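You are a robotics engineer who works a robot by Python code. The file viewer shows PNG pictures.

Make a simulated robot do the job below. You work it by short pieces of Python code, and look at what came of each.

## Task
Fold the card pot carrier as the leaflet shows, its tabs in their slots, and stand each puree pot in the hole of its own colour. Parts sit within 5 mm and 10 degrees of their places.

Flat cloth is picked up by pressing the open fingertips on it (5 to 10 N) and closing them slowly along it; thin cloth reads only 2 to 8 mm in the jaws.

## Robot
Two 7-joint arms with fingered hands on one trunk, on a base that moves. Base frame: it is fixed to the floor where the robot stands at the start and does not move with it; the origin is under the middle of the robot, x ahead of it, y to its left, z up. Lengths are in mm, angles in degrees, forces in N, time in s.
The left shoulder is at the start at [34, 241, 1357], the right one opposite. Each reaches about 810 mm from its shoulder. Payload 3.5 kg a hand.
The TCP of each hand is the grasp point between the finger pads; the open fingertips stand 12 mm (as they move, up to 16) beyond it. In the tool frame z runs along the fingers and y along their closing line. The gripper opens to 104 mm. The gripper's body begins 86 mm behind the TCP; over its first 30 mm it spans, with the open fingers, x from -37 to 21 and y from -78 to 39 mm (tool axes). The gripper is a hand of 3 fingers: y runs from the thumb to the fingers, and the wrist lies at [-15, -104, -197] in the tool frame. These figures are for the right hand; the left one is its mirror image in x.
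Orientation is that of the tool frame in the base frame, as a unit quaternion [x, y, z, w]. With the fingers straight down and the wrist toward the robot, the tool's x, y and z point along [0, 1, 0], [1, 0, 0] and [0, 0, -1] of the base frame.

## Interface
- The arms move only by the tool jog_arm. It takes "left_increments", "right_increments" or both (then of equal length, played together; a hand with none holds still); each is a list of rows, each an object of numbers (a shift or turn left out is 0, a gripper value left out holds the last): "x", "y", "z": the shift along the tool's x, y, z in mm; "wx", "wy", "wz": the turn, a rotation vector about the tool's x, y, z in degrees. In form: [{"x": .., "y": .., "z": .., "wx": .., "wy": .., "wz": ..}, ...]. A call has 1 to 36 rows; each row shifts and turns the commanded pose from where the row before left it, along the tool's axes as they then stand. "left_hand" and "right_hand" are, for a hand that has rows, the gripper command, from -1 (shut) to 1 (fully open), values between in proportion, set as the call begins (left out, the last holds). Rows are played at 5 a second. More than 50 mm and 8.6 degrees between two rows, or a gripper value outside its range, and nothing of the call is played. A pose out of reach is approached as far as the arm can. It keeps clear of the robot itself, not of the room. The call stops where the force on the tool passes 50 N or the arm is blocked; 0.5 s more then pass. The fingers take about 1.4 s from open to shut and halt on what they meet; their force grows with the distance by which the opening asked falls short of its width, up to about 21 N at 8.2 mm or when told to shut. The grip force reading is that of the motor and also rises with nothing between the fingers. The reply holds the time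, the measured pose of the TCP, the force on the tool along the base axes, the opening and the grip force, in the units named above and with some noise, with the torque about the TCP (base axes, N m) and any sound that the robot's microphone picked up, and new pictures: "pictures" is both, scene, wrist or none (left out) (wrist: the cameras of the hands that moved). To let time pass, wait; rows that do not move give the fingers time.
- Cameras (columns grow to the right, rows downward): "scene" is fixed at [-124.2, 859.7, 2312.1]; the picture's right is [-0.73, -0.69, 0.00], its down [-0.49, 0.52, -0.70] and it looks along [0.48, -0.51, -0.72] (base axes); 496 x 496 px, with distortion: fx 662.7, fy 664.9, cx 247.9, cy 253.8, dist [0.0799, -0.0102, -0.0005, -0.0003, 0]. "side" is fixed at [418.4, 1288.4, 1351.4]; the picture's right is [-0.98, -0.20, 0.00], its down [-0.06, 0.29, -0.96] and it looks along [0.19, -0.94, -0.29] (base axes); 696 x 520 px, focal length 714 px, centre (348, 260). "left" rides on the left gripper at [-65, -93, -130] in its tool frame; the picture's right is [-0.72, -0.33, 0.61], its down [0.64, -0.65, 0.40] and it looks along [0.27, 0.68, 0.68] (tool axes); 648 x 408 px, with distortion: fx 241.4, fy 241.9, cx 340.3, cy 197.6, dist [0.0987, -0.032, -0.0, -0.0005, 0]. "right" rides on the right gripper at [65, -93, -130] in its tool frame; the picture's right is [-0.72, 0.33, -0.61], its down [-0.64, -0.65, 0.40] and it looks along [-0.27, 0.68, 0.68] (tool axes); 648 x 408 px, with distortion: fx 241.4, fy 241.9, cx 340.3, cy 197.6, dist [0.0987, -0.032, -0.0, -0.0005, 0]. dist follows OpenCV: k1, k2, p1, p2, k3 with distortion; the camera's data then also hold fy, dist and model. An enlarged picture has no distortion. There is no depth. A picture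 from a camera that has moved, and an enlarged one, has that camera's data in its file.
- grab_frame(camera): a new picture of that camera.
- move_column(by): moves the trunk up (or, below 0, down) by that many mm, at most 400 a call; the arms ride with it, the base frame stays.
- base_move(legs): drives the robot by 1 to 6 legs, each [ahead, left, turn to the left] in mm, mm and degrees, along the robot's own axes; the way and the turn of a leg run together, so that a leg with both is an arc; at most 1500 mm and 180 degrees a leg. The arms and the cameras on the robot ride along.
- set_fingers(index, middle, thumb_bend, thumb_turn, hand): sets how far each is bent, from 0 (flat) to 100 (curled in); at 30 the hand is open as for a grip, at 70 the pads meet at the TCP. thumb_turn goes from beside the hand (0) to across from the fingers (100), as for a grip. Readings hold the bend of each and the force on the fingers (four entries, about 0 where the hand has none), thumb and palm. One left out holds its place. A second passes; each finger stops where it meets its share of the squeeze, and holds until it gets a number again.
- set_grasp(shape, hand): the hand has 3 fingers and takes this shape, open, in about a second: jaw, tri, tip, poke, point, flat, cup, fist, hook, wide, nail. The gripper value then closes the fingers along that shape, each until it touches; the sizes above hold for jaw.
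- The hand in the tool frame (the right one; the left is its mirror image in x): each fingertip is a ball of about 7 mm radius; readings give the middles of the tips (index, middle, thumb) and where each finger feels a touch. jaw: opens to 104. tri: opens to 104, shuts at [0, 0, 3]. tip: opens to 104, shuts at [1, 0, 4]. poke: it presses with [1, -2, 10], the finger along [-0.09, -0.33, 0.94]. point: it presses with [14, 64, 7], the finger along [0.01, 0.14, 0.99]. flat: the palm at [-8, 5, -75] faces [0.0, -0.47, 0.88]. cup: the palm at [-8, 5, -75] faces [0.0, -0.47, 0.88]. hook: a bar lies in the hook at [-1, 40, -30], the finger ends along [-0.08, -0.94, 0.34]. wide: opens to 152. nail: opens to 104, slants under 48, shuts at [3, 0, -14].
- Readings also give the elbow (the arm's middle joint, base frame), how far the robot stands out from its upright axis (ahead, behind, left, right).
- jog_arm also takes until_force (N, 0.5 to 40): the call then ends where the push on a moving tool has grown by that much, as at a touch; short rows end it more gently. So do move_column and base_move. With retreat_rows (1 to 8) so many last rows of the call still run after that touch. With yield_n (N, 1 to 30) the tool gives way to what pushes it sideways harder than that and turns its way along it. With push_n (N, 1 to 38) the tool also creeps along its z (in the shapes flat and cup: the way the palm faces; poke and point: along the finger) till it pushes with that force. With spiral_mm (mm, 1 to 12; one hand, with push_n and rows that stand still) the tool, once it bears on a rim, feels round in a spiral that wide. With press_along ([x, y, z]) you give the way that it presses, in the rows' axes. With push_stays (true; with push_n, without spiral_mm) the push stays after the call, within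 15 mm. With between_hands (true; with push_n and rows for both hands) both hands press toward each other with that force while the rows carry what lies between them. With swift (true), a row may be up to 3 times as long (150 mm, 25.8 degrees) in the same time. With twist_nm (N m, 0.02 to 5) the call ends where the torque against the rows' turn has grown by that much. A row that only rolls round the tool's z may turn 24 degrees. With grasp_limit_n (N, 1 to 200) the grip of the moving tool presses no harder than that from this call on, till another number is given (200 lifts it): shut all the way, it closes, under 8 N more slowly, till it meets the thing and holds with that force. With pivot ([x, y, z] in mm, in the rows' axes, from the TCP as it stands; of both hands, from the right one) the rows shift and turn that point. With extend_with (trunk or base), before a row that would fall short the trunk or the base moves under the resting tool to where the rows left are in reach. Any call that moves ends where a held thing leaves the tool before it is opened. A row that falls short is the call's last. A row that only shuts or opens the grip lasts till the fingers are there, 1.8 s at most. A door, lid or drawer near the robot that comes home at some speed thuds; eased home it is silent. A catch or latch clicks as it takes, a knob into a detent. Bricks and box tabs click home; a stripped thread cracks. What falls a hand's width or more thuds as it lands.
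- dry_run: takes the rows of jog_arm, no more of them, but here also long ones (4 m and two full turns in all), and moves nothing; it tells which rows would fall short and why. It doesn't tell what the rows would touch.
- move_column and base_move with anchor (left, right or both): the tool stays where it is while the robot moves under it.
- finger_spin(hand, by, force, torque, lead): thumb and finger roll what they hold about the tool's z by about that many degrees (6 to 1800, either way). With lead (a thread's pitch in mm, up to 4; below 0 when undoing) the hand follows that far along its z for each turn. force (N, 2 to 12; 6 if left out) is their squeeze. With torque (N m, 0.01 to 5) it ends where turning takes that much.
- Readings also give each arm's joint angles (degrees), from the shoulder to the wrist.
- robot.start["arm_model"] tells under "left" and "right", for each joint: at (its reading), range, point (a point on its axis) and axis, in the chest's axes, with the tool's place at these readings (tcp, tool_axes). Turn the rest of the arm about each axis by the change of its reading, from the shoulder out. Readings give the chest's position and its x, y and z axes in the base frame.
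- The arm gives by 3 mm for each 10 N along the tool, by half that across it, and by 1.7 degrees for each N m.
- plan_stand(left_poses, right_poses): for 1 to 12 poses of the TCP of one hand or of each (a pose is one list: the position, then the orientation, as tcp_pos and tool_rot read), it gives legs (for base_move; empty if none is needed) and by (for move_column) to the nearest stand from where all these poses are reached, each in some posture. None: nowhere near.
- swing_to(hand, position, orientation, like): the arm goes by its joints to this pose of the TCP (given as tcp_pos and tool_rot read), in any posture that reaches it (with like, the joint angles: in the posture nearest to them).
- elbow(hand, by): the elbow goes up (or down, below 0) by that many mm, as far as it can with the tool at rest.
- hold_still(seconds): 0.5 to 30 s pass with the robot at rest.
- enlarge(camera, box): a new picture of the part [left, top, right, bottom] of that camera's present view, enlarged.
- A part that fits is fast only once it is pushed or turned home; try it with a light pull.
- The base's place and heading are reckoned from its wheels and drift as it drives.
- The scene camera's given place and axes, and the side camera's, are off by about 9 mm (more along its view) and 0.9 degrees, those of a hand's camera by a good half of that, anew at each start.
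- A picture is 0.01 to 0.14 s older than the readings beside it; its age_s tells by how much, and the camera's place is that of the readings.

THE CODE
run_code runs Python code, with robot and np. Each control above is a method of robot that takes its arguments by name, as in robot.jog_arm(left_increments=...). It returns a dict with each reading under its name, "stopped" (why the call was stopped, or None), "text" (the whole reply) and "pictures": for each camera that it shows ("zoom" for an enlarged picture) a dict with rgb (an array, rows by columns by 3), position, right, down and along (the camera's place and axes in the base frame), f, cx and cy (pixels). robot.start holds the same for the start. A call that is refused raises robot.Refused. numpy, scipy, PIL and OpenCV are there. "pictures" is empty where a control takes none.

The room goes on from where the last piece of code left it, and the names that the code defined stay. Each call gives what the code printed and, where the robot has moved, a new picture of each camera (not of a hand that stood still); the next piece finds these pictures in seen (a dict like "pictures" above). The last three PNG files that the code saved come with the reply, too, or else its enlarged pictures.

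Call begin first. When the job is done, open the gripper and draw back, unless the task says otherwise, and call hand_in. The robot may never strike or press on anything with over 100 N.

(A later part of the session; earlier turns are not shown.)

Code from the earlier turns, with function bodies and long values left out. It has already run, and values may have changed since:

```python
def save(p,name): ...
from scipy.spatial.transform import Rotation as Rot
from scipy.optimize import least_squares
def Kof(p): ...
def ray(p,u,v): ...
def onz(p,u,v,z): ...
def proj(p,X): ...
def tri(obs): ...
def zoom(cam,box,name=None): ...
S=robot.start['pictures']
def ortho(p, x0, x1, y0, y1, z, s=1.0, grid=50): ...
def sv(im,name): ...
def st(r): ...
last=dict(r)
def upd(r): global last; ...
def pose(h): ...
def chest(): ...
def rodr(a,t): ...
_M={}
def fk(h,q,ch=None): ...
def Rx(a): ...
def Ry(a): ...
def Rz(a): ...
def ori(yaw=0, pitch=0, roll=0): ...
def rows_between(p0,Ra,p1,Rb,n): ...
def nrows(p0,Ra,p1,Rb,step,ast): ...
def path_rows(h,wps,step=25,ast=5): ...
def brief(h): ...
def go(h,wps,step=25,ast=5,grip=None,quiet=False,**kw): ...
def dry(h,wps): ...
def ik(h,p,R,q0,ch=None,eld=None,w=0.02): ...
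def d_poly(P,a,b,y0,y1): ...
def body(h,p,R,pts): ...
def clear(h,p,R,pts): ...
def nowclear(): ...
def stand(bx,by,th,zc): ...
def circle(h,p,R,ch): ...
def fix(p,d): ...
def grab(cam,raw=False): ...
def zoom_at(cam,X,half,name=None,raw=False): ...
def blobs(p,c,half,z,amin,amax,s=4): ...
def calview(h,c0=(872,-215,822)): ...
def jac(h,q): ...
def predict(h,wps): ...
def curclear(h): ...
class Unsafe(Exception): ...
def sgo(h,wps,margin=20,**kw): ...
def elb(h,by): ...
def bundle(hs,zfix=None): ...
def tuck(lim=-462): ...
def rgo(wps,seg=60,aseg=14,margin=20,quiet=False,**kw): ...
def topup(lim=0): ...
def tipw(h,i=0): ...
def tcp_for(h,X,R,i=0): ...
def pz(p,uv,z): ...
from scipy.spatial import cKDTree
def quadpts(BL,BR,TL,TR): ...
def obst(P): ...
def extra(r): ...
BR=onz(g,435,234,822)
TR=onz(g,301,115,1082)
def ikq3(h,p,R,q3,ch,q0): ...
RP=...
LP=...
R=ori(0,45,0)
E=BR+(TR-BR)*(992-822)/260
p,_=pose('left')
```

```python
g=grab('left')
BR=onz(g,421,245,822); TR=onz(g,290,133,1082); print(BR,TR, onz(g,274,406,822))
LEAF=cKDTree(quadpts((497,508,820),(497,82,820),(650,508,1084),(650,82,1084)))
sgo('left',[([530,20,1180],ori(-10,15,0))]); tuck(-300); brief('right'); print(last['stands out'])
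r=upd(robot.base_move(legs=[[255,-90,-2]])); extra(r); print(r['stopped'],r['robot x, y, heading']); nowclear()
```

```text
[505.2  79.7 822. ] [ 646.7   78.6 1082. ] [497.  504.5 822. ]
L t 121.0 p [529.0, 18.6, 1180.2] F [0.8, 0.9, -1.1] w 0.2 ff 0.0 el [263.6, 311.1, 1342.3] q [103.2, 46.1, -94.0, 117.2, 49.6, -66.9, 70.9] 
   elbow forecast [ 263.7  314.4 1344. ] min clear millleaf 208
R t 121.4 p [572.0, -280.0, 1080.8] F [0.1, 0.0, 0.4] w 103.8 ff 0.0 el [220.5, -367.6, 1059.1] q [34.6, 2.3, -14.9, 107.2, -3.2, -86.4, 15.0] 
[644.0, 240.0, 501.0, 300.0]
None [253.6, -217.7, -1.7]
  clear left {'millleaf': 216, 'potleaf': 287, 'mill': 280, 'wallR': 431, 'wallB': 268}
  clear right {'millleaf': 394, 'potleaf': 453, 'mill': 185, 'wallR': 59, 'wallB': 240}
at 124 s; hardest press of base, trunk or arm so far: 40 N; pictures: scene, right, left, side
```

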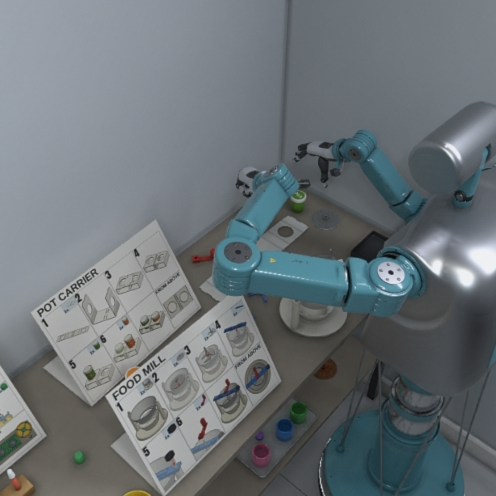

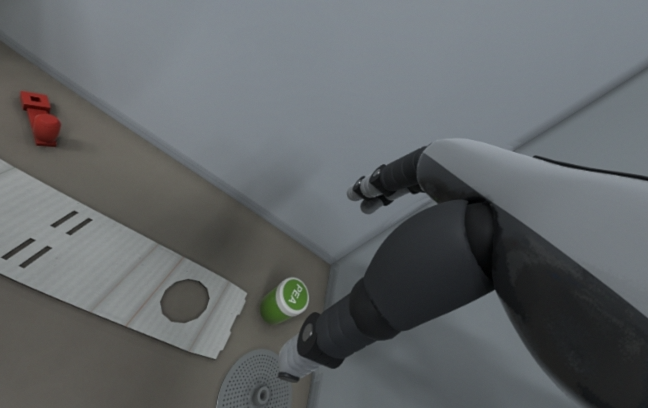

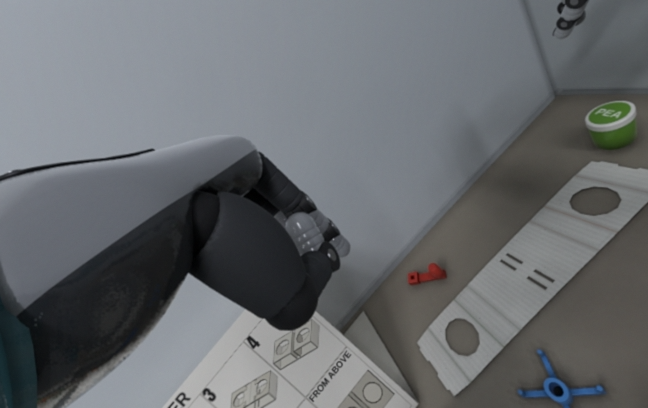

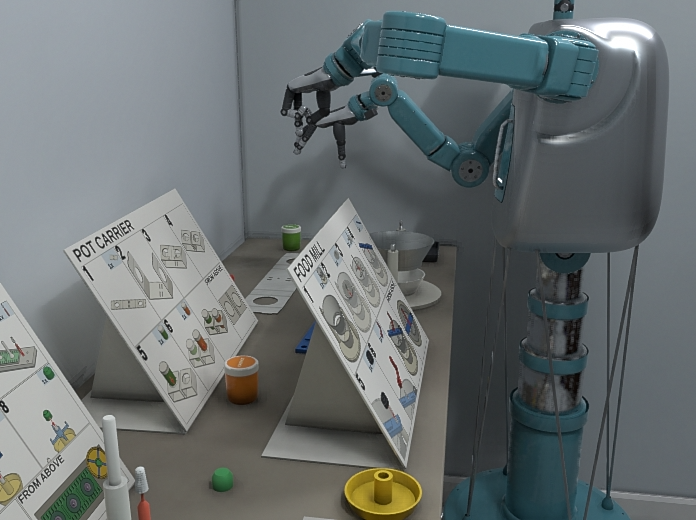

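```python
r=upd(robot.base_move(legs=[[28,2,0]])); extra(r); print(r['stopped'],r['robot x, y, heading'],r['chest position']); nowclear()
rgo([([850,-330,960],ori(0,0,0))]); tuck()
ZC=821.3
def slots(h,c0,n=1):
    pf=zoom_at(h,[c0[0],c0[1],ZC],60)
    b=blobs(pf,c0,55,ZC,60,200)
    if len(b)!=4: print('slots fail',b); return None
    b=np.array(b)[:,:2]; c=b.mean(0); u,s_,vt=np.linalg.svd(b-c); d=vt[0]*np.sign(vt[0][0])
    return c,np.degrees(np.arctan2(d[1],d[0]))
print(slots('right',(865,-215)),slots('left',(865,-215)))
g=grab('right'); sv(ortho(g,700,1060,-600,40,ZC,2,20),'a.png')
```

```text
None [276.4, -218.5, -1.9] [299.7, -221.0, 1307.7]
  clear left {'millleaf': 208, 'potleaf': 270, 'mill': 288, 'wallR': 430, 'wallB': 243}
  clear right {'millleaf': 399, 'potleaf': 441, 'mill': 178, 'wallR': 57, 'wallB': 214}
R t 127.1 p [851.0, -331.2, 958.8] F [0.3, 0.6, 0.0] w 103.8 ff 0.0 el [521.3, -496.7, 1088.1] q [42.6, 9.0, -38.4, 83.7, 9.1, -79.0, 35.5] 
    {'millleaf': 335, 'potleaf': 347, 'mill': 126, 'wallR': 33, 'wallB': 187}
(array([ 867.8, -214.9]), np.float64(2.3893219409626307)) (array([ 869. , -216.3]), np.float64(2.2037295737480096))
at 128 s; hardest press of base, trunk or arm so far: 40 N; pictures: scene, right, left, side, a.png
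```

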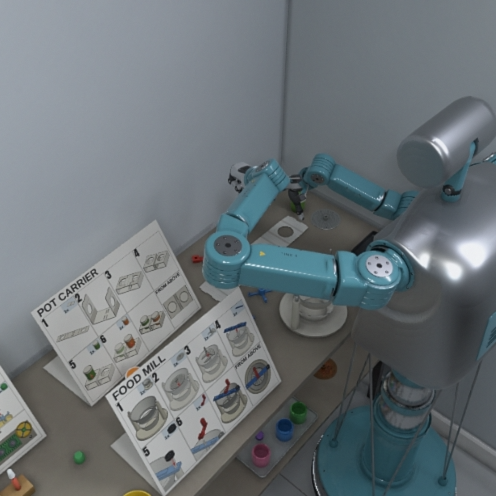

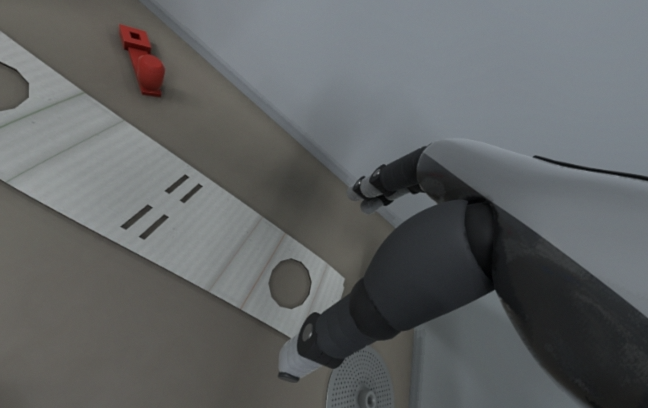

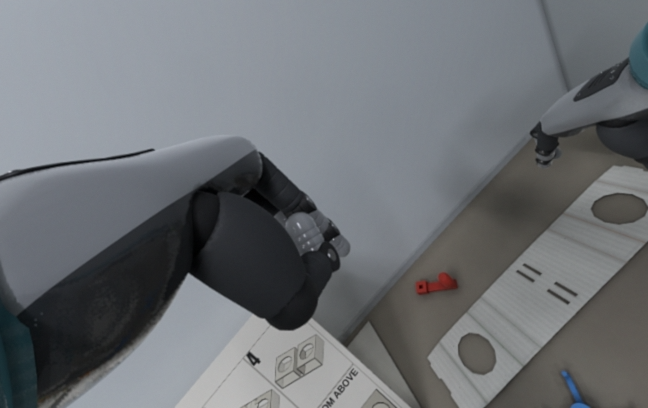

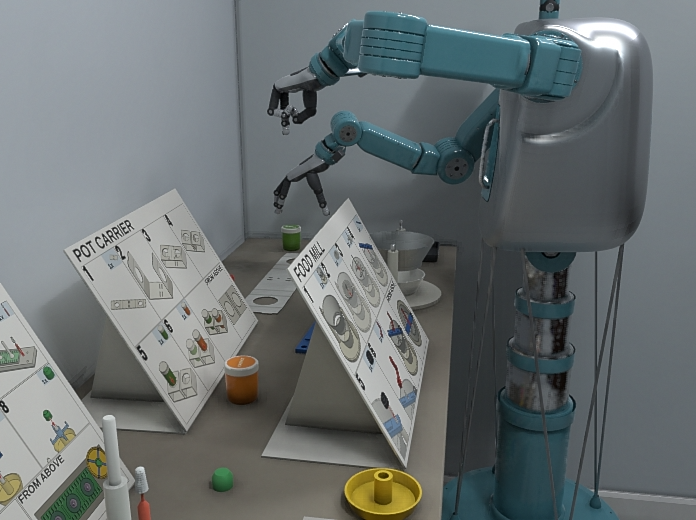

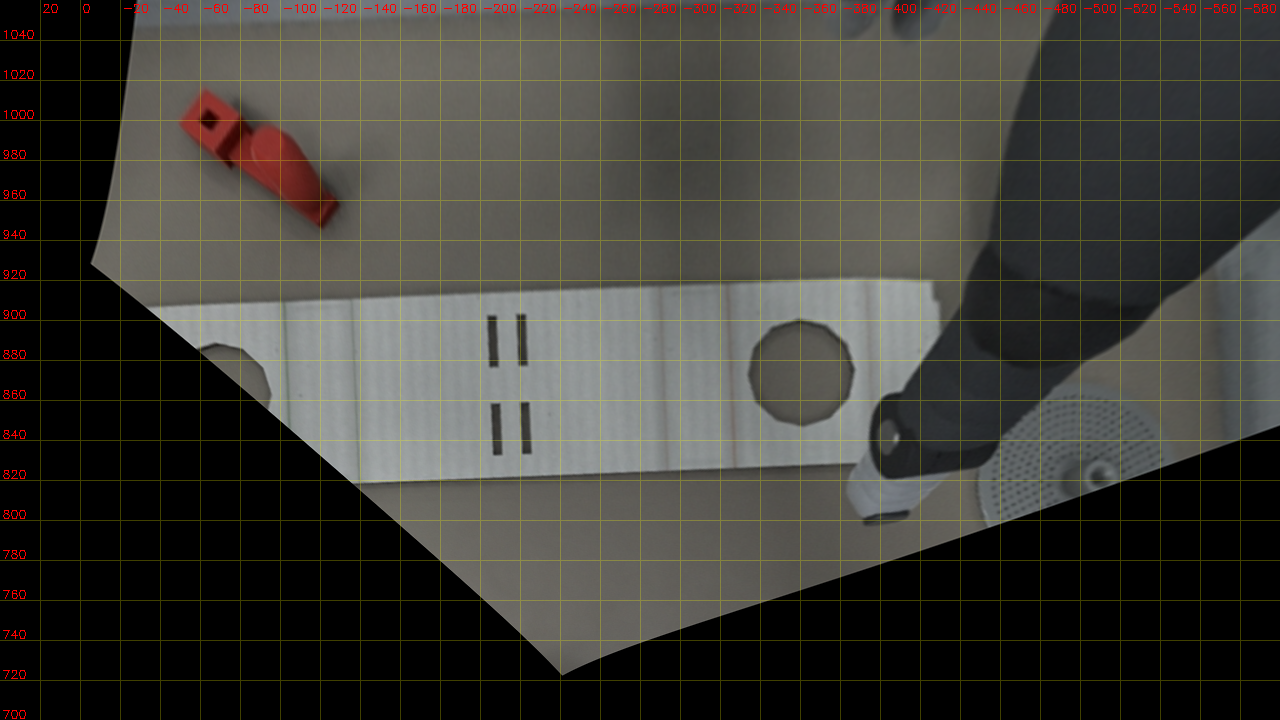

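```python
C=np.array([868.2,-215.3]); TH=2.3
def cw(ex,ey,z): return np.r_[C+Rz(TH)[:2,:2]@np.array([ex,ey]),z]
def fing(h): print('   tips',last[h+'_fingertips'],'ff',last[h+'_finger forces'],'bend',last[h+'_bend'],'w',last[h+'_width'])
def grip(h,val,n=5,**kw):
    r=upd(robot.jog_arm(**{h+'_increments':[{}]*n,h+'_hand':val},**kw)); extra(r); brief(h); fing(h); return r
def settle(h,p,R,tol=0.8):
    p=np.array(p,float)
    r=upd(robot.hold_still(seconds=0.5))
    if np.linalg.norm(pose(h)[0]-p)>tol: go(h,[(p,R)],quiet=True)
R=ori(TH,0,0)
rgo([(cw(0,-20,900),R),(cw(0,-20,843),R)]); tuck()
p,_=pose('right')
r=go('right',[(p-[0,0,18],None)],step=0.6,until_force=2.5); fing('right')
zoom_at('right',cw(0,-20,822),75,'a.png');
```

```text
R t 130.6 p [870.1, -235.9, 843.2] F [-0.2, 0.1, 0.5] w 103.8 ff 0.0 el [547.8, -411.1, 1119.6] q [52.5, -5.7, -61.6, 41.5, 11.8, -50.5, 50.6] 
    {'millleaf': 275, 'potleaf': 233, 'mill': 48, 'wallR': 82, 'wallB': 169}
  >> right_touch: [-, [-7.9, 62.2, 10.5], -]
  >> stopped in row 26 (right hand): the force on the tool changed by as much as was asked; the commanded pose now lies on the row's line, as far along as the tool got
R t 136.2 p [869.7, -235.4, 832.2] F [-0.1, -0.7, 0.7] w 103.5 ff 0.0 el [562.3, -408.8, 1139.0] q [58.5, -5.9, -80.6, 36.0, 24.6, -44.8, 59.4] STOP:stopped in row 26 (right hand): the force on the tool changed by as much as was asked; the commanded pose now lies on the row's line, as far along as the tool got
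   tips [[5.4, 57.2, 2.7], [-11.4, 58.7, 4.6], [-0.3, -58.8, 2.1]] ff [0.1, 1.2, 0.0, 0.1, 0.0, 0.0] bend [30.0, 30.0, 30.0, 97.0] w 103.5
at 136 s; hardest press of base, trunk or arm so far: 40 N; pictures: scene, right, side, a.png
```

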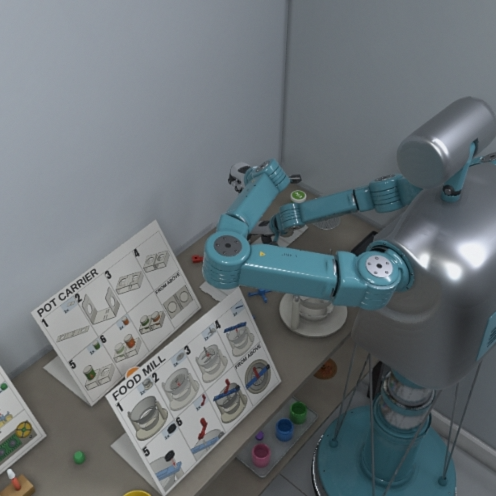

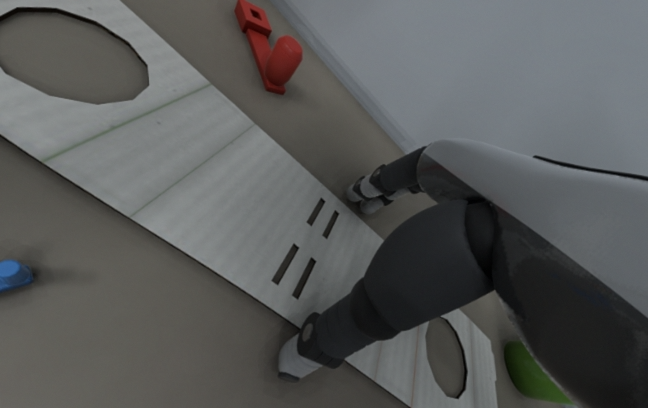

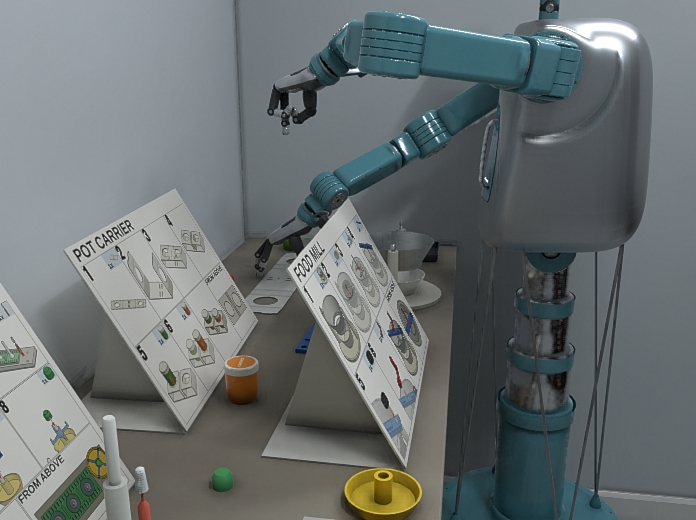

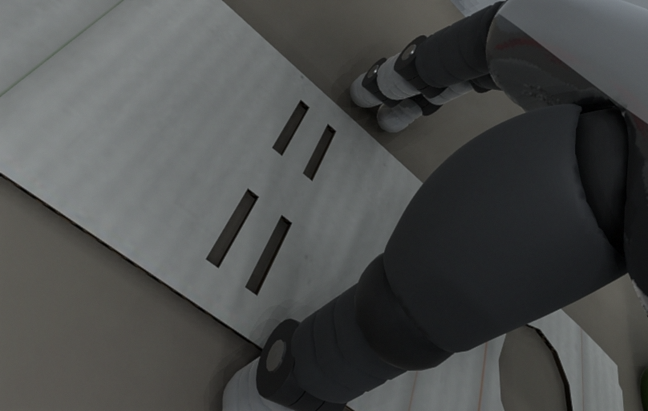

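```python
ZC=822.3; ZT=820.3
R=ori(TH,1.0,-4)
p,_=pose('right')
go('right',[(cw(0,-20,p[2]+0.5),R)],step=1,ast=1.5)
r=grip('right',0.5,n=8,push_n=3,grasp_limit_n=6)
zoom_at('right',cw(0,-20,822),75,'a.png');
```

```text
R t 137.1 p [868.9, -235.0, 830.7] F [-1.1, 0.2, -0.1] w 103.8 ff 0.2 el [560.8, -398.6, 1143.3] q [58.6, -7.8, -81.9, 34.4, 21.7, -47.2, 61.0] 
  >> left_mean force: [-0.12, -0.05, -0.15]
  >> right_mean force: [-0.11, -0.19, 3.78]
  >> right_touch: [-, [-6.8, 45.9, 11.5], [0.4, -45.2, 8.5]]
R t 139.7 p [868.1, -234.6, 833.7] F [0.9, 0.4, 2.2] w 74.1 ff 0.2 el [558.4, -401.1, 1137.4] q [58.7, -7.6, -81.8, 35.1, 21.6, -47.6, 61.0] 
   tips [[6.2, 45.4, 4.4], [-11.4, 45.2, 4.0], [0.1, -44.7, 2.8]] ff [0.4, 0.9, 0.0, 0.0, 1.9, 0.0] bend [41.0, 41.0, 42.0, 99.0] w 74.1
at 140 s; hardest press of base, trunk or arm so far: 40 N; pictures: scene, right, side, a.png
```

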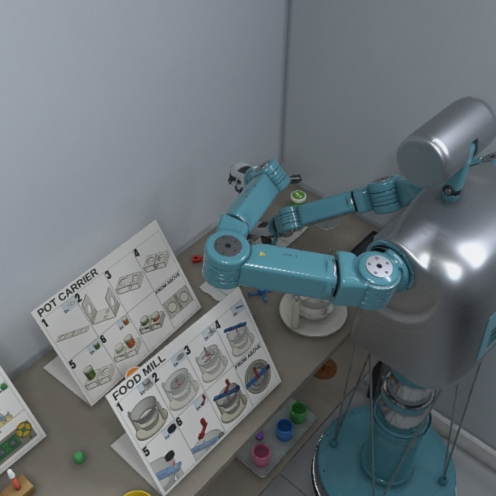

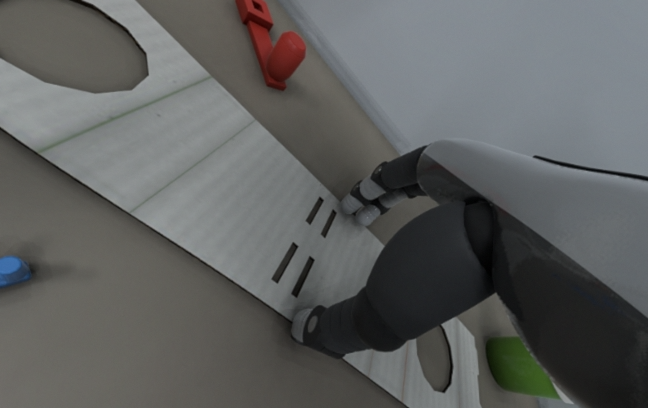

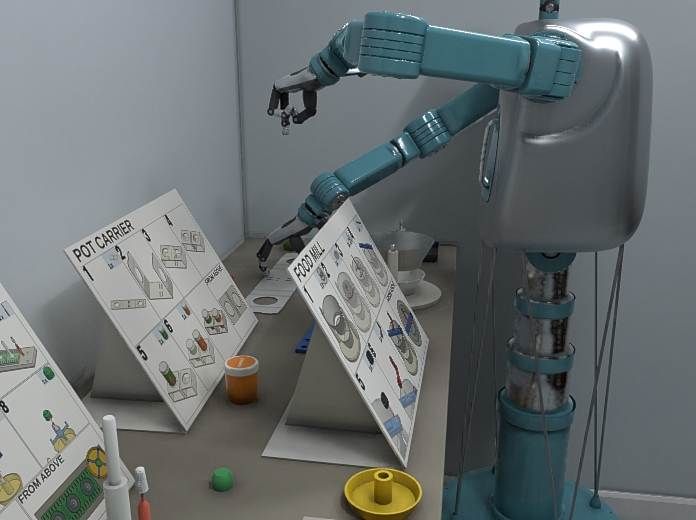

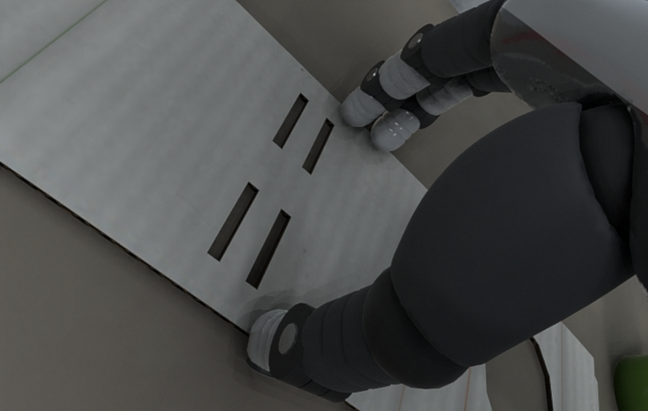

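```python
p,R=pose('right')
go('right',[(p+[0,0,8],None)],grip=0.0,quiet=True); grip('right',0.0,n=3)
p,R=pose('right')
go('right',[(p-[0,0,12],None)],step=0.8,until_force=2.0)
p,R=pose('right')
r=go('right',[(p+[-18,28,0],None)],step=2.5,push_n=3.5)
p,R=pose('right')
go('right',[(p+[0,0,10],None),(p+[0,-60,60],ori(TH,0,0))],quiet=True); tuck()
r=upd(robot.set_grasp(shape='nail',hand='right')); fing('right')
for v in [0.2,-0.1,-0.4,-0.7,-1]:
    grip('right',v,n=3)
    if v in(-0.1,-0.7):
        p,R=pose('right'); zoom_at('right',p,45,f'n{v}.png')
s=slots('right',C+[-18,28]); print(s)
```

```text
>> stopped in row 1 (right hand): the held thing left the tool; the commanded pose is now the measured one
  >> left_mean force: [-0.2, -0.07, -0.17]
  >> right_mean force: [0.19, -0.35, 0.05]
R t 141.4 p [869.5, -234.7, 839.4] F [0.8, 0.4, -0.3] w 51.4 ff 0.0 el [564.6, -403.2, 1141.9] q [59.0, -6.5, -81.5, 37.8, 21.6, -49.4, 61.2] 
   tips [[6.6, 32.9, 3.8], [-10.8, 33.4, 3.5], [-1.4, -34.7, 2.8]] ff [0.0, 0.0, 0.0, 0.0, 0.0, 0.0] bend [50.0, 50.0, 50.0, 100.0] w 51.4
  >> right_touch: [-, -, [4.0, -38.1, 12.0]]
  >> stopped in row 7 (right hand): the force on the tool changed by as much as was asked; the commanded pose now lies on the row's line, as far along as the tool got
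R t 143.3 p [869.0, -234.8, 835.8] F [0.5, -0.9, 0.4] w 51.5 ff 0.0 el [561.5, -401.0, 1140.9] q [58.8, -7.2, -81.5, 36.0, 21.6, -48.4, 60.9] STOP:stopped in row 7 (right hand): the force on the tool changed by as much as was asked; the commanded pose now lies on the row's line, as far along as the tool got
  >> right_touch: [-, -, [2.8, -37.5, 11.9]]
R t 146.6 p [851.7, -207.0, 835.3] F [1.1, -0.8, 5.6] w 51.7 ff 0.0 el [556.1, -385.6, 1139.9] q [57.7, -9.6, -81.9, 37.5, 19.0, -51.4, 64.0] 
   tips [[-0.6, 56.4, 3.0], [-8.7, -3.5, -44.9], [-0.2, -58.1, 2.2]] ff [0.1, 0.0, 0.0, 0.0, 0.0, 0.0] bend [32.0, 92.0, 34.0, 98.0] w 94.6
  >> left_mean force: [-0.01, 0.06, 0.04]
  >> right_mean force: [0.03, 0.14, -0.14]
R t 151.5 p [851.5, -265.6, 892.2] F [-0.1, -0.5, -0.1] w 62.4 ff 0.1 el [552.8, -480.8, 1118.2] q [53.0, 7.8, -65.7, 67.6, 17.3, -64.5, 54.8] 
   tips [[-0.3, 37.8, -3.4], [-8.6, -4.2, -47.9], [0.3, -39.5, -4.1]] ff [0.0, 0.1, 0.1, 0.1, 0.1, 0.1] bend [49.0, 93.0, 38.0, 100.0] w 62.4
  >> left_mean force: [0.09, 0.11, -0.08]
  >> right_mean force: [-0.05, 0.09, -0.08]
R t 153.3 p [851.5, -265.6, 892.2] F [-0.7, -0.3, -0.2] w 44.4 ff 0.0 el [552.8, -480.8, 1118.2] q [53.0, 7.8, -65.7, 67.6, 17.3, -64.5, 54.8] 
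   tips [[1.4, 30.1, -13.7], [-8.6, -4.2, -47.9], [1.0, -30.5, -13.7]] ff [0.0, 0.0, 0.0, 0.1, 0.0, 0.0] bend [61.0, 93.0, 39.0, 100.0] w 44.4
  >> left_mean force: [-0.16, -0.26, -0.09]
  >> right_mean force: [-0.15, -0.09, 0.04]
R t 154.7 p [851.5, -265.6, 892.2] F [0.5, -0.4, 0.2] w 31.9 ff 0.1 el [552.8, -480.8, 1118.2] q [53.0, 7.8, -65.7, 67.6, 17.3, -64.5, 54.8] 
   tips [[2.5, 23.2, -14.7], [-9.0, -3.5, -46.9], [1.6, -22.8, -14.8]] ff [0.1, 0.0, 0.0, 0.0, 0.1, 0.1] bend [70.0, 93.0, 50.0, 100.0] w 31.9
  >> left_mean force: [-0.02, -0.05, -0.07]
  >> right_mean force: [-0.02, -0.21, -0.03]
R t 156.3 p [851.5, -265.6, 892.2] F [0.5, 0.0, -0.2] w 16.1 ff 0.1 el [552.8, -480.8, 1118.2] q [53.0, 7.8, -65.7, 67.6, 17.3, -64.5, 54.8] 
   tips [[3.6, 15.1, -13.9], [-9.1, -4.4, -47.3], [2.1, -16.4, -14.9]] ff [0.0, 0.0, 0.1, 0.0, 0.1, 0.1] bend [73.0, 93.0, 50.0, 100.0] w 16.1
  >> left_mean force: [-0.16, 0.0, -0.2]
  >> right_mean force: [0.11, -0.21, 0.04]
R t 158.0 p [851.5, -265.6, 892.2] F [-0.8, -0.2, -0.3] w 0.3 ff 6.0 el [552.8, -480.8, 1118.2] q [53.0, 7.8, -65.7, 67.6, 17.3, -64.5, 54.8] 
   tips [[3.7, 3.6, -14.5], [-9.1, -3.6, -50.6], [3.1, -8.3, -14.9]] ff [0.1, 0.0, 0.1, 0.1, 0.1, 0.1] bend [76.0, 95.0, 50.0, 100.0] w 0.3
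(array([ 850.5, -189.5]), np.float64(0.4523343520936721))
at 158 s; hardest press of base, trunk or arm so far: 40 N; pictures: scene, right, side, n-0.1.png, n-0.7.png
```

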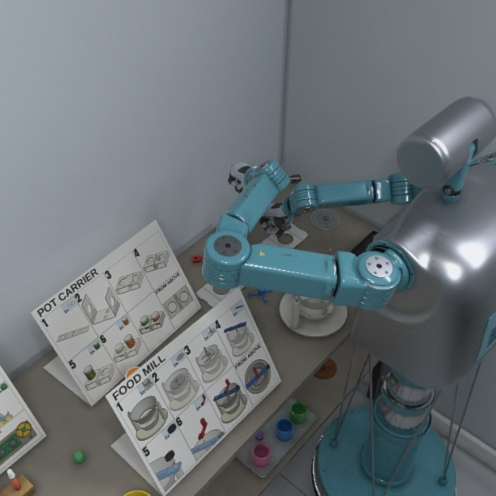

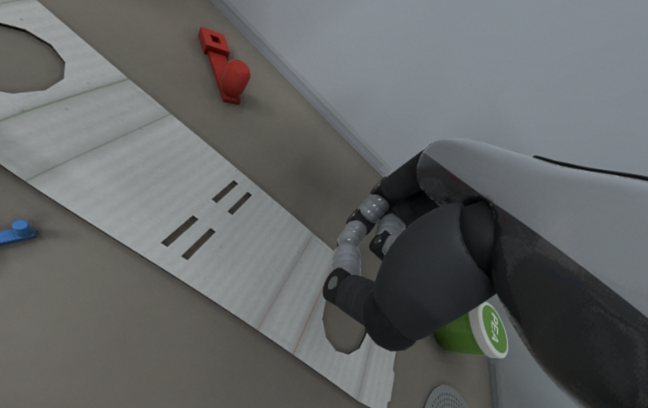

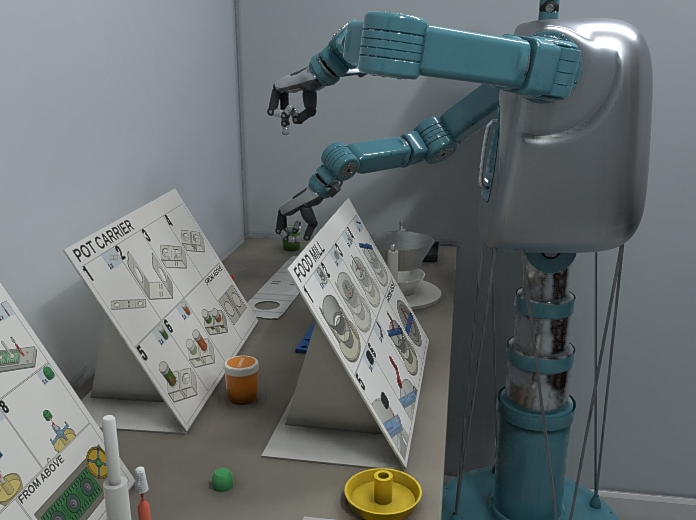

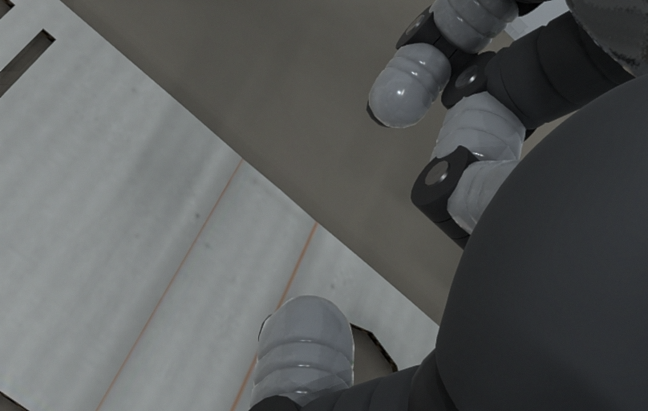

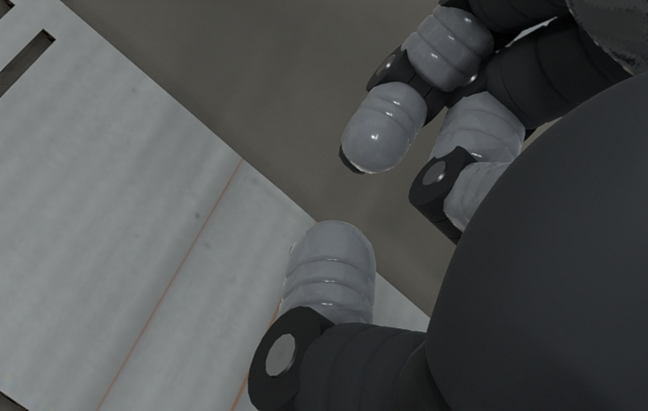

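```python
C,TH=s
rgo([([830,-345,900],ori(TH,0,0))]); tuck()
def down_axis(h): return (pose(h)[1].T@np.array([0,0,-1.])).tolist()
def hold(h,X,R,force=10,above=14):
    X=np.array(X,float)
    P=tcp_for(h,X+[0,0,8+above],R)
    (sgo('left',[(P,R)],margin=12) if h=='left' else rgo([(P,R)]))
    p,_=pose(h)
    go(h,[(P-[0,0,above+8],R)],step=1.0,until_force=2.0,quiet=True)
    r=upd(robot.jog_arm(**{h+'_increments':[{}]*6},push_n=force,push_stays=True,press_along=down_axis(h))); extra(r); brief(h); fing(h); print('   tip',tipw(h),curclear(h))
RL=ori(-15,0,-3)
print(predict('left',[([830,-130,1000],RL),(cw(0,40,850),RL)]))
sgo('left',[([830,-135,1020],RL)])
sgo('left',[(cw(0,40,910),RL)])
hold('left',cw(0,40,ZC),RL,10)
```

```text
R t 161.9 p [828.7, -344.1, 899.2] F [-0.1, 0.4, 0.0] w 0.3 ff 5.9 el [467.8, -467.3, 1045.6] q [29.4, 2.0, -24.9, 83.4, -2.1, -71.8, 23.7] 
    {'millleaf': 347, 'potleaf': 354, 'mill': 74, 'wallR': 66, 'wallB': 209}
({'millleaf': 30, 'potleaf': 159, 'mill': 25, 'wallR': 379, 'wallB': 184}, np.float64(1.9559532159874452e-05), array([ 598.5,   87.7, 1184.4]), array([  70.4,   20. , -104.8,   68.1,   38.8,  -36.8,   68. ]))
L t 164.2 p [831.6, -134.0, 1019.5] F [-0.6, 0.1, 0.3] w 0.2 ff 0.0 el [601.7, 151.9, 1278.4] q [88.5, 33.1, -100.3, 96.3, 51.7, -55.2, 65.7] 
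   elbow forecast [ 600.1  153.2 1279.2] min clear millleaf 125
L t 165.7 p [850.1, -150.3, 909.7] F [0.9, -0.1, 0.1] w 0.2 ff 0.0 el [605.2, 108.6, 1215.3] q [76.8, 24.4, -103.0, 79.0, 42.9, -44.3, 67.0] 
   elbow forecast [ 605.8  110.1 1218.2] min clear millleaf 57
L t 166.8 p [850.7, -146.3, 847.4] F [-0.2, 0.2, -0.4] w 0.2 ff 0.1 el [598.4, 89.1, 1183.3] q [70.1, 20.0, -104.4, 67.6, 38.8, -36.6, 67.4] 
   elbow forecast [ 597.    88.1 1181.4] min clear mill 25
  >> left_touch: [[-4.5, 2.6, 10.3], -, -]
  >> stopped in row 16 (left hand): the force on the tool changed by as much as was asked; the commanded pose now lies on the row's line, as far along as the tool got
  >> left_mean force: [0.85, 0.76, 8.36]
  >> left_still pressing with: 10
  >> left_touch: [[-4.9, 1.4, 9.9], -, -]
  >> right_mean force: [-0.15, -0.08, 0.14]
L t 172.1 p [852.5, -146.4, 832.6] F [-0.3, 1.1, 9.0] w 0.2 ff 0.1 el [596.3, 80.2, 1174.7] q [68.0, 18.4, -103.9, 63.7, 37.7, -34.5, 67.1] 
   tips [[-2.5, -0.4, 2.1], [9.1, -4.0, -47.1], [-5.5, -3.8, -41.0]] ff [10.4, 0.0, 0.0, 0.1, 0.0, 0.0] bend [72.0, 93.0, 100.0, 100.0] w 0.2
   tip [ 851.5 -148.8  830.6] {'millleaf': 24, 'potleaf': 152, 'mill': 23, 'wallR': 381, 'wallB': 181}
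at 172 s; hardest press of base, trunk or arm so far: 40 N; pictures: scene, right, left, side
```

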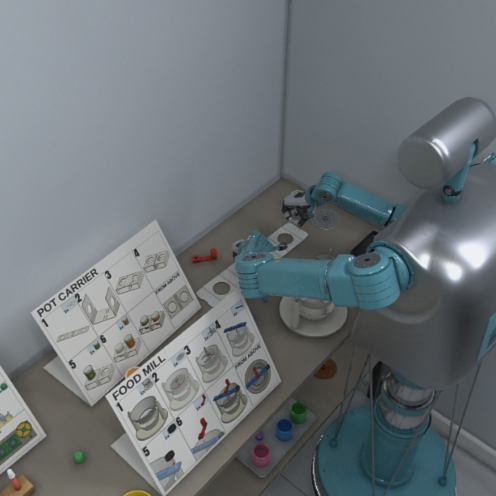

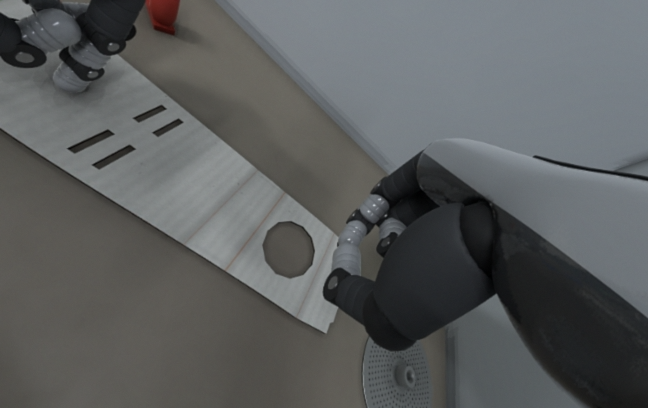

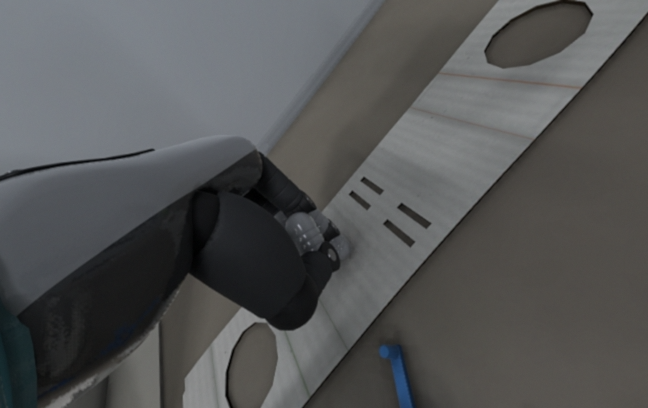

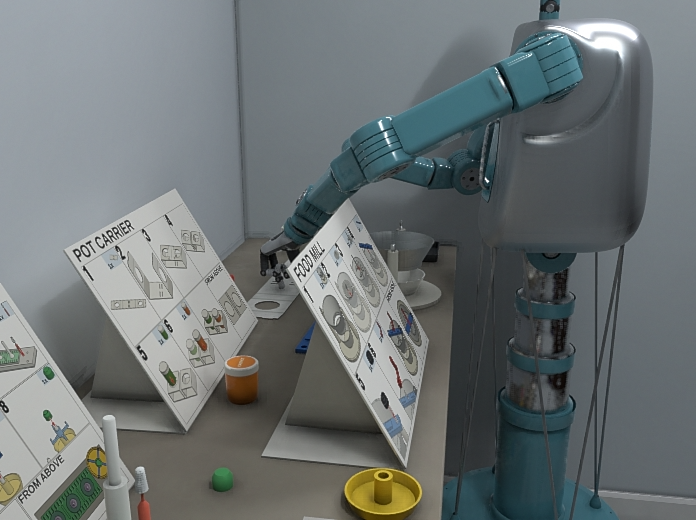

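```python
s=slots('right',C); print(s); 
if s: C,TH=s
grip('right',-0.38,n=4)
R=ori(TH,0,0)
rgo([(cw(-36.6,-149.3,826),R)]); tuck()
P=cw(-36.6,-149.3,808)
r=go('right',[(P,R)],step=0.8,until_force=2.0); fing('right')
zoom_at('right',cw(-36,-147,822),45,'a.png'); zoom_at('left',cw(-36,-147,830),50,'b.png');
```

```text
(array([ 850.5, -190.5]), np.float64(0.5456249831170352))
  >> left_mean force: [1.34, 0.45, 8.55]
  >> left_still pressing with: 10
  >> left_touch: [[-6.9, -7.1, 7.3], -, -]
  >> right_mean force: [0.01, 0.01, 0.0]
R t 174.1 p [829.4, -344.5, 900.5] F [-0.3, 0.0, 0.2] w 31.9 ff 0.1 el [467.2, -465.8, 1042.7] q [29.5, 1.9, -24.8, 83.5, -2.1, -72.1, 23.6] 
   tips [[2.2, 23.8, -13.8], [-9.3, -3.3, -46.9], [2.3, -23.8, -14.9]] ff [0.0, 0.0, 0.1, 0.0, 0.0, 0.0] bend [69.0, 93.0, 50.0, 100.0] w 31.9
  >> left_still pressing with: 10
  >> left_touch: [[-6.6, -7.0, 7.4], -, -]
R t 175.9 p [814.7, -340.0, 826.3] F [0.0, 0.0, -0.7] w 31.9 ff 0.1 el [464.2, -488.2, 1044.4] q [29.3, 7.6, -36.7, 73.9, 0.8, -59.6, 35.0] 
    {'millleaf': 351, 'potleaf': 339, 'mill': 36, 'wallR': 42, 'wallB': 223}
  >> left_still pressing with: 10
  >> left_touch: [[-6.9, -7.2, 7.4], -, -]
  >> right_touch: [[5.2, 19.5, -5.7], -, -]
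  >> stopped in row 18 (right hand): the force on the tool changed by as much as was asked; the commanded pose now lies on the row's line, as far along as the tool got
R t 180.9 p [814.5, -341.8, 814.6] F [-0.9, -0.1, 0.5] w 31.8 ff 0.1 el [461.9, -477.4, 1041.1] q [28.0, 5.7, -33.7, 71.4, -1.1, -57.1, 32.7] STOP:stopped in row 18 (right hand): the force on the tool changed by as much as was asked; the commanded pose now lies on the row's line, as far along as the tool got
   tips [[2.1, 22.6, -13.0], [-9.3, -3.3, -46.9], [2.3, -23.8, -14.9]] ff [0.5, 0.0, 0.0, 0.1, 0.0, 0.0] bend [69.0, 93.0, 50.0, 100.0] w 31.8
at 181 s; hardest press of base, trunk or arm so far: 40 N; pictures: scene, right, side, a.png, b.png
```

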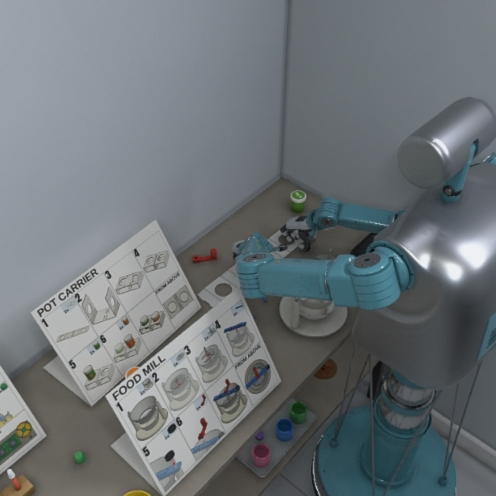

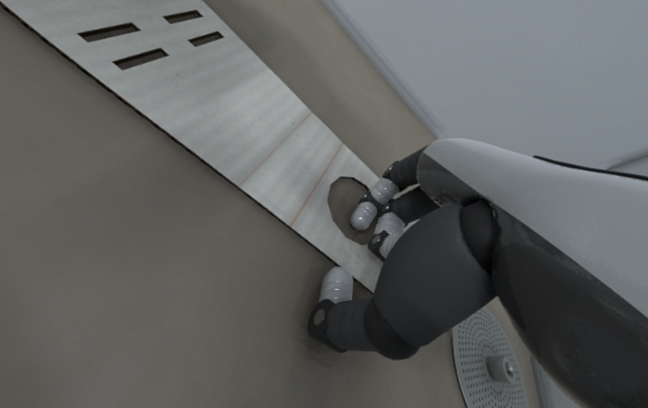

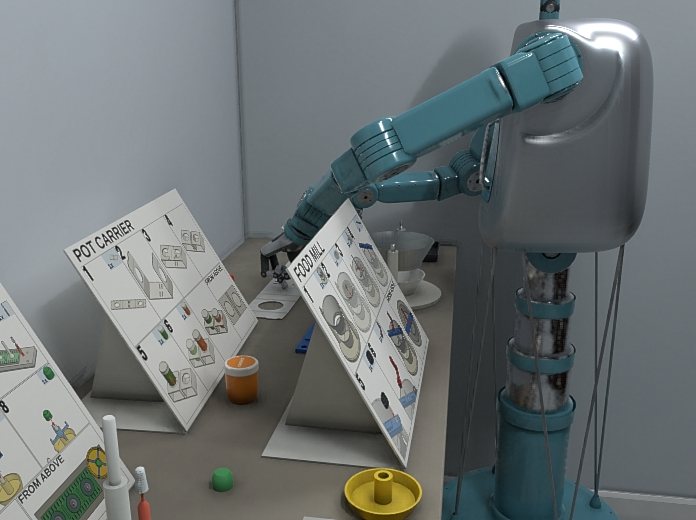

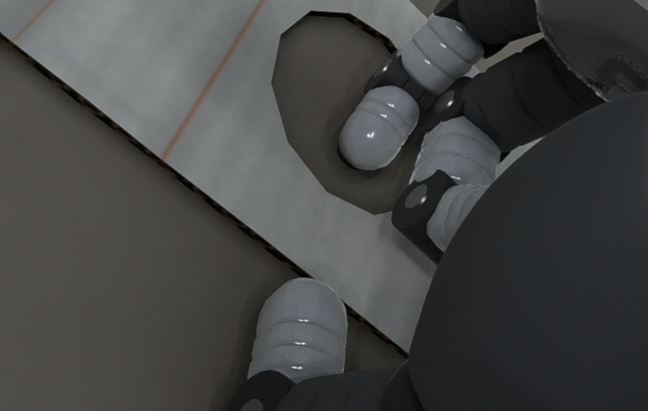

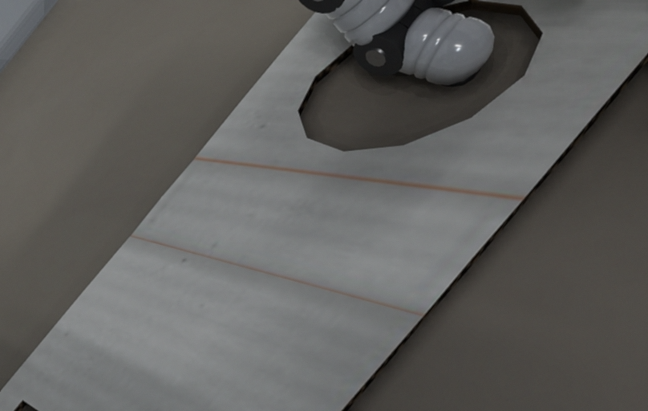

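```python
brief('left'); fing('left')
r=upd(robot.jog_arm(right_increments=[{}]*4,push_n=3)); extra(r); brief('right')
r=grip('right',-1,n=8,push_n=3,grasp_limit_n=5)
zoom_at('right',cw(-36,-147,822),45,'a.png'); zoom_at('left',cw(-36,-147,830),50,'b.png');
```

```text
L t 180.9 p [852.2, -148.5, 829.6] F [-0.7, 0.6, 11.8] w 0.2 ff 0.2 el [592.7, 77.5, 1169.4] q [67.6, 18.1, -103.9, 63.0, 37.9, -34.1, 66.8] STOP:stopped in row 18 (right hand): the force on the tool changed by as much as was asked; the commanded pose now lies on the row's line, as far along as the tool got
   tips [[-4.6, -7.8, -1.6], [9.1, -4.0, -47.1], [-5.5, -3.8, -41.0]] ff [11.3, 0.0, 0.0, 0.0, 0.1, 0.0] bend [74.0, 93.0, 100.0, 100.0] w 0.2
  >> left_mean force: [-0.02, 0.21, 10.69]
  >> left_still pressing with: 10
  >> left_touch: [[-6.8, -7.1, 7.2], -, -]
  >> right_mean force: [-0.1, -0.29, 1.96]
  >> right_touch: [[5.8, 19.8, -6.9], -, [2.1, -24.3, -7.3]]
R t 182.0 p [815.1, -342.0, 814.2] F [-0.5, -0.6, 3.2] w 32.1 ff 0.1 el [462.8, -479.4, 1040.8] q [28.1, 5.6, -33.7, 70.9, -1.2, -56.6, 32.7] 
  >> left_mean force: [-0.18, 0.28, 10.7]
  >> left_still pressing with: 10
  >> left_touch: [[-5.8, -6.4, 7.6], -, -]
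  >> right_mean force: [-0.42, -0.4, 3.66]
  >> right_touch: [[-0.1, 10.2, -8.1], -, [-1.1, -11.1, -7.7]]
R t 183.9 p [813.3, -342.6, 813.8] F [-3.0, -0.5, 4.4] w 15.1 ff 5.4 el [458.7, -476.6, 1040.5] q [28.0, 5.6, -33.7, 71.1, -1.0, -56.8, 32.5] 
   tips [[3.4, 14.7, -14.2], [-9.3, -4.3, -54.4], [2.3, -17.6, -15.5]] ff [7.5, 0.1, 0.1, 0.1, 8.6, 0.0] bend [73.0, 98.0, 50.0, 100.0] w 15.1
at 184 s; hardest press of base, trunk or arm so far: 40 N; pictures: scene, right, side, a.png, b.png
```

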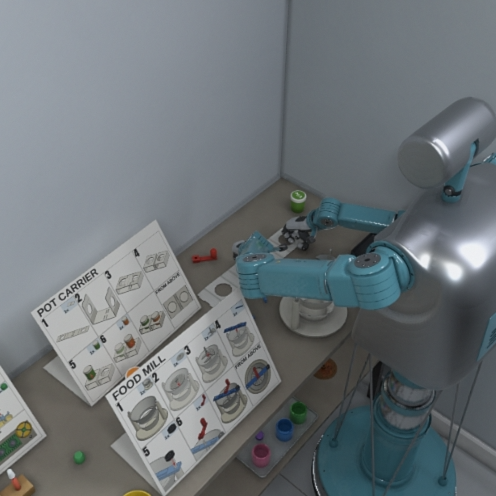

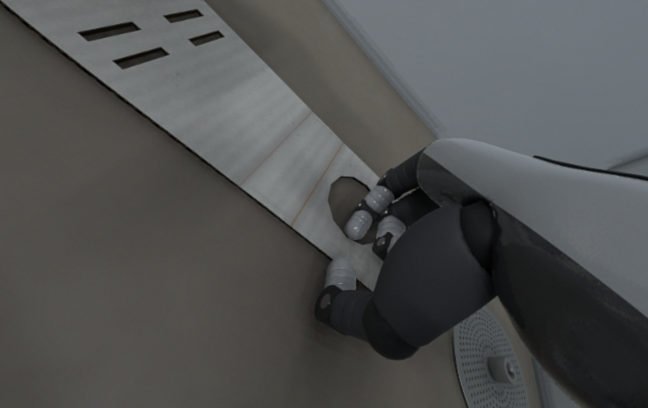

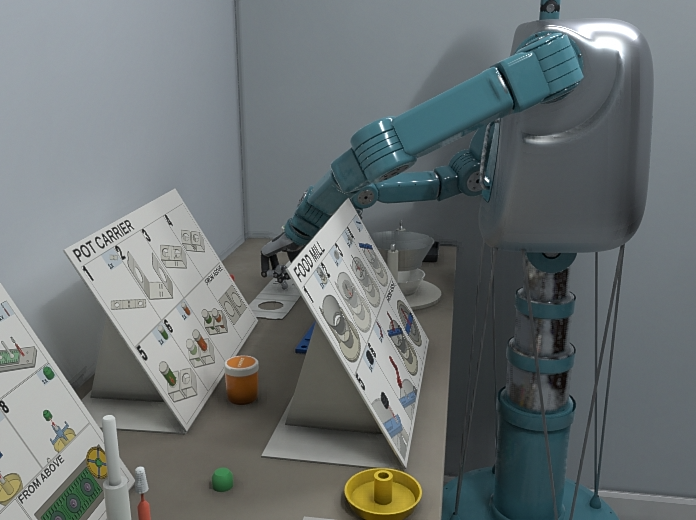

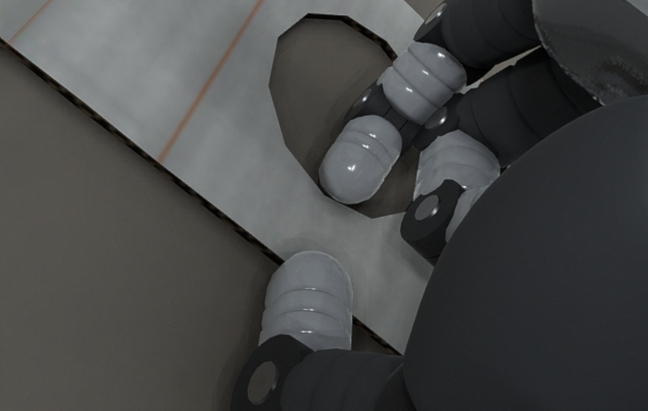

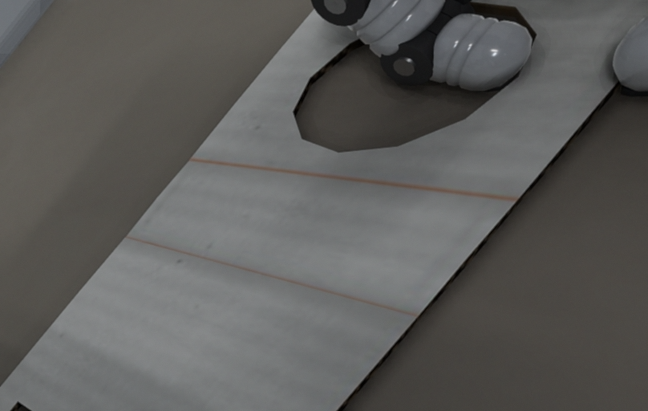

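```python
P0,Rp=pose('right'); P0=P0.copy(); P0[2]=814.3
EY=np.r_[Rz(TH)[:2,1],0]; EX=np.r_[Rz(TH)[:2,0],0]; EZ=np.array([0,0,1.])
def arc(r,t): t=np.radians(t); return EY*r*(1-np.cos(t))+EZ*r*np.sin(t)
wps=[(P0+arc(69,t),Rp) for t in [3,6,10,14,18]]
r=go('right',wps,step=3); fing('right')
r=upd(robot.hold_still(seconds=2)); print(r['right_force'],r['left_force'])
zoom_at('right',cw(-10,-130,830),80,'a.png'); zoom_at('left',cw(0,-130,840),80,'b.png');
```

```text
>> left_still pressing with: 10
  >> left_touch: [[-6.7, -7.9, 7.1], -, -]
  >> right_touch: [[-1.3, 9.0, -7.5], -, [-1.5, -11.1, -6.5]]
R t 186.2 p [814.4, -338.5, 833.8] F [-1.6, 0.0, -0.8] w 14.1 ff 2.8 el [466.6, -490.1, 1046.9] q [29.6, 7.7, -36.8, 75.0, 1.0, -60.9, 35.0] 
   tips [[3.0, 14.1, -13.1], [-9.2, -3.1, -53.8], [3.4, -17.2, -13.2]] ff [2.8, 0.0, 0.0, 0.0, 3.2, 0.0] bend [73.0, 97.0, 50.0, 100.0] w 14.1
[-0.9, 1.2, -0.6] [0.1, 0.8, 10.0]
at 188 s; hardest press of base, trunk or arm so far: 40 N; pictures: scene, right, side, a.png, b.png
```

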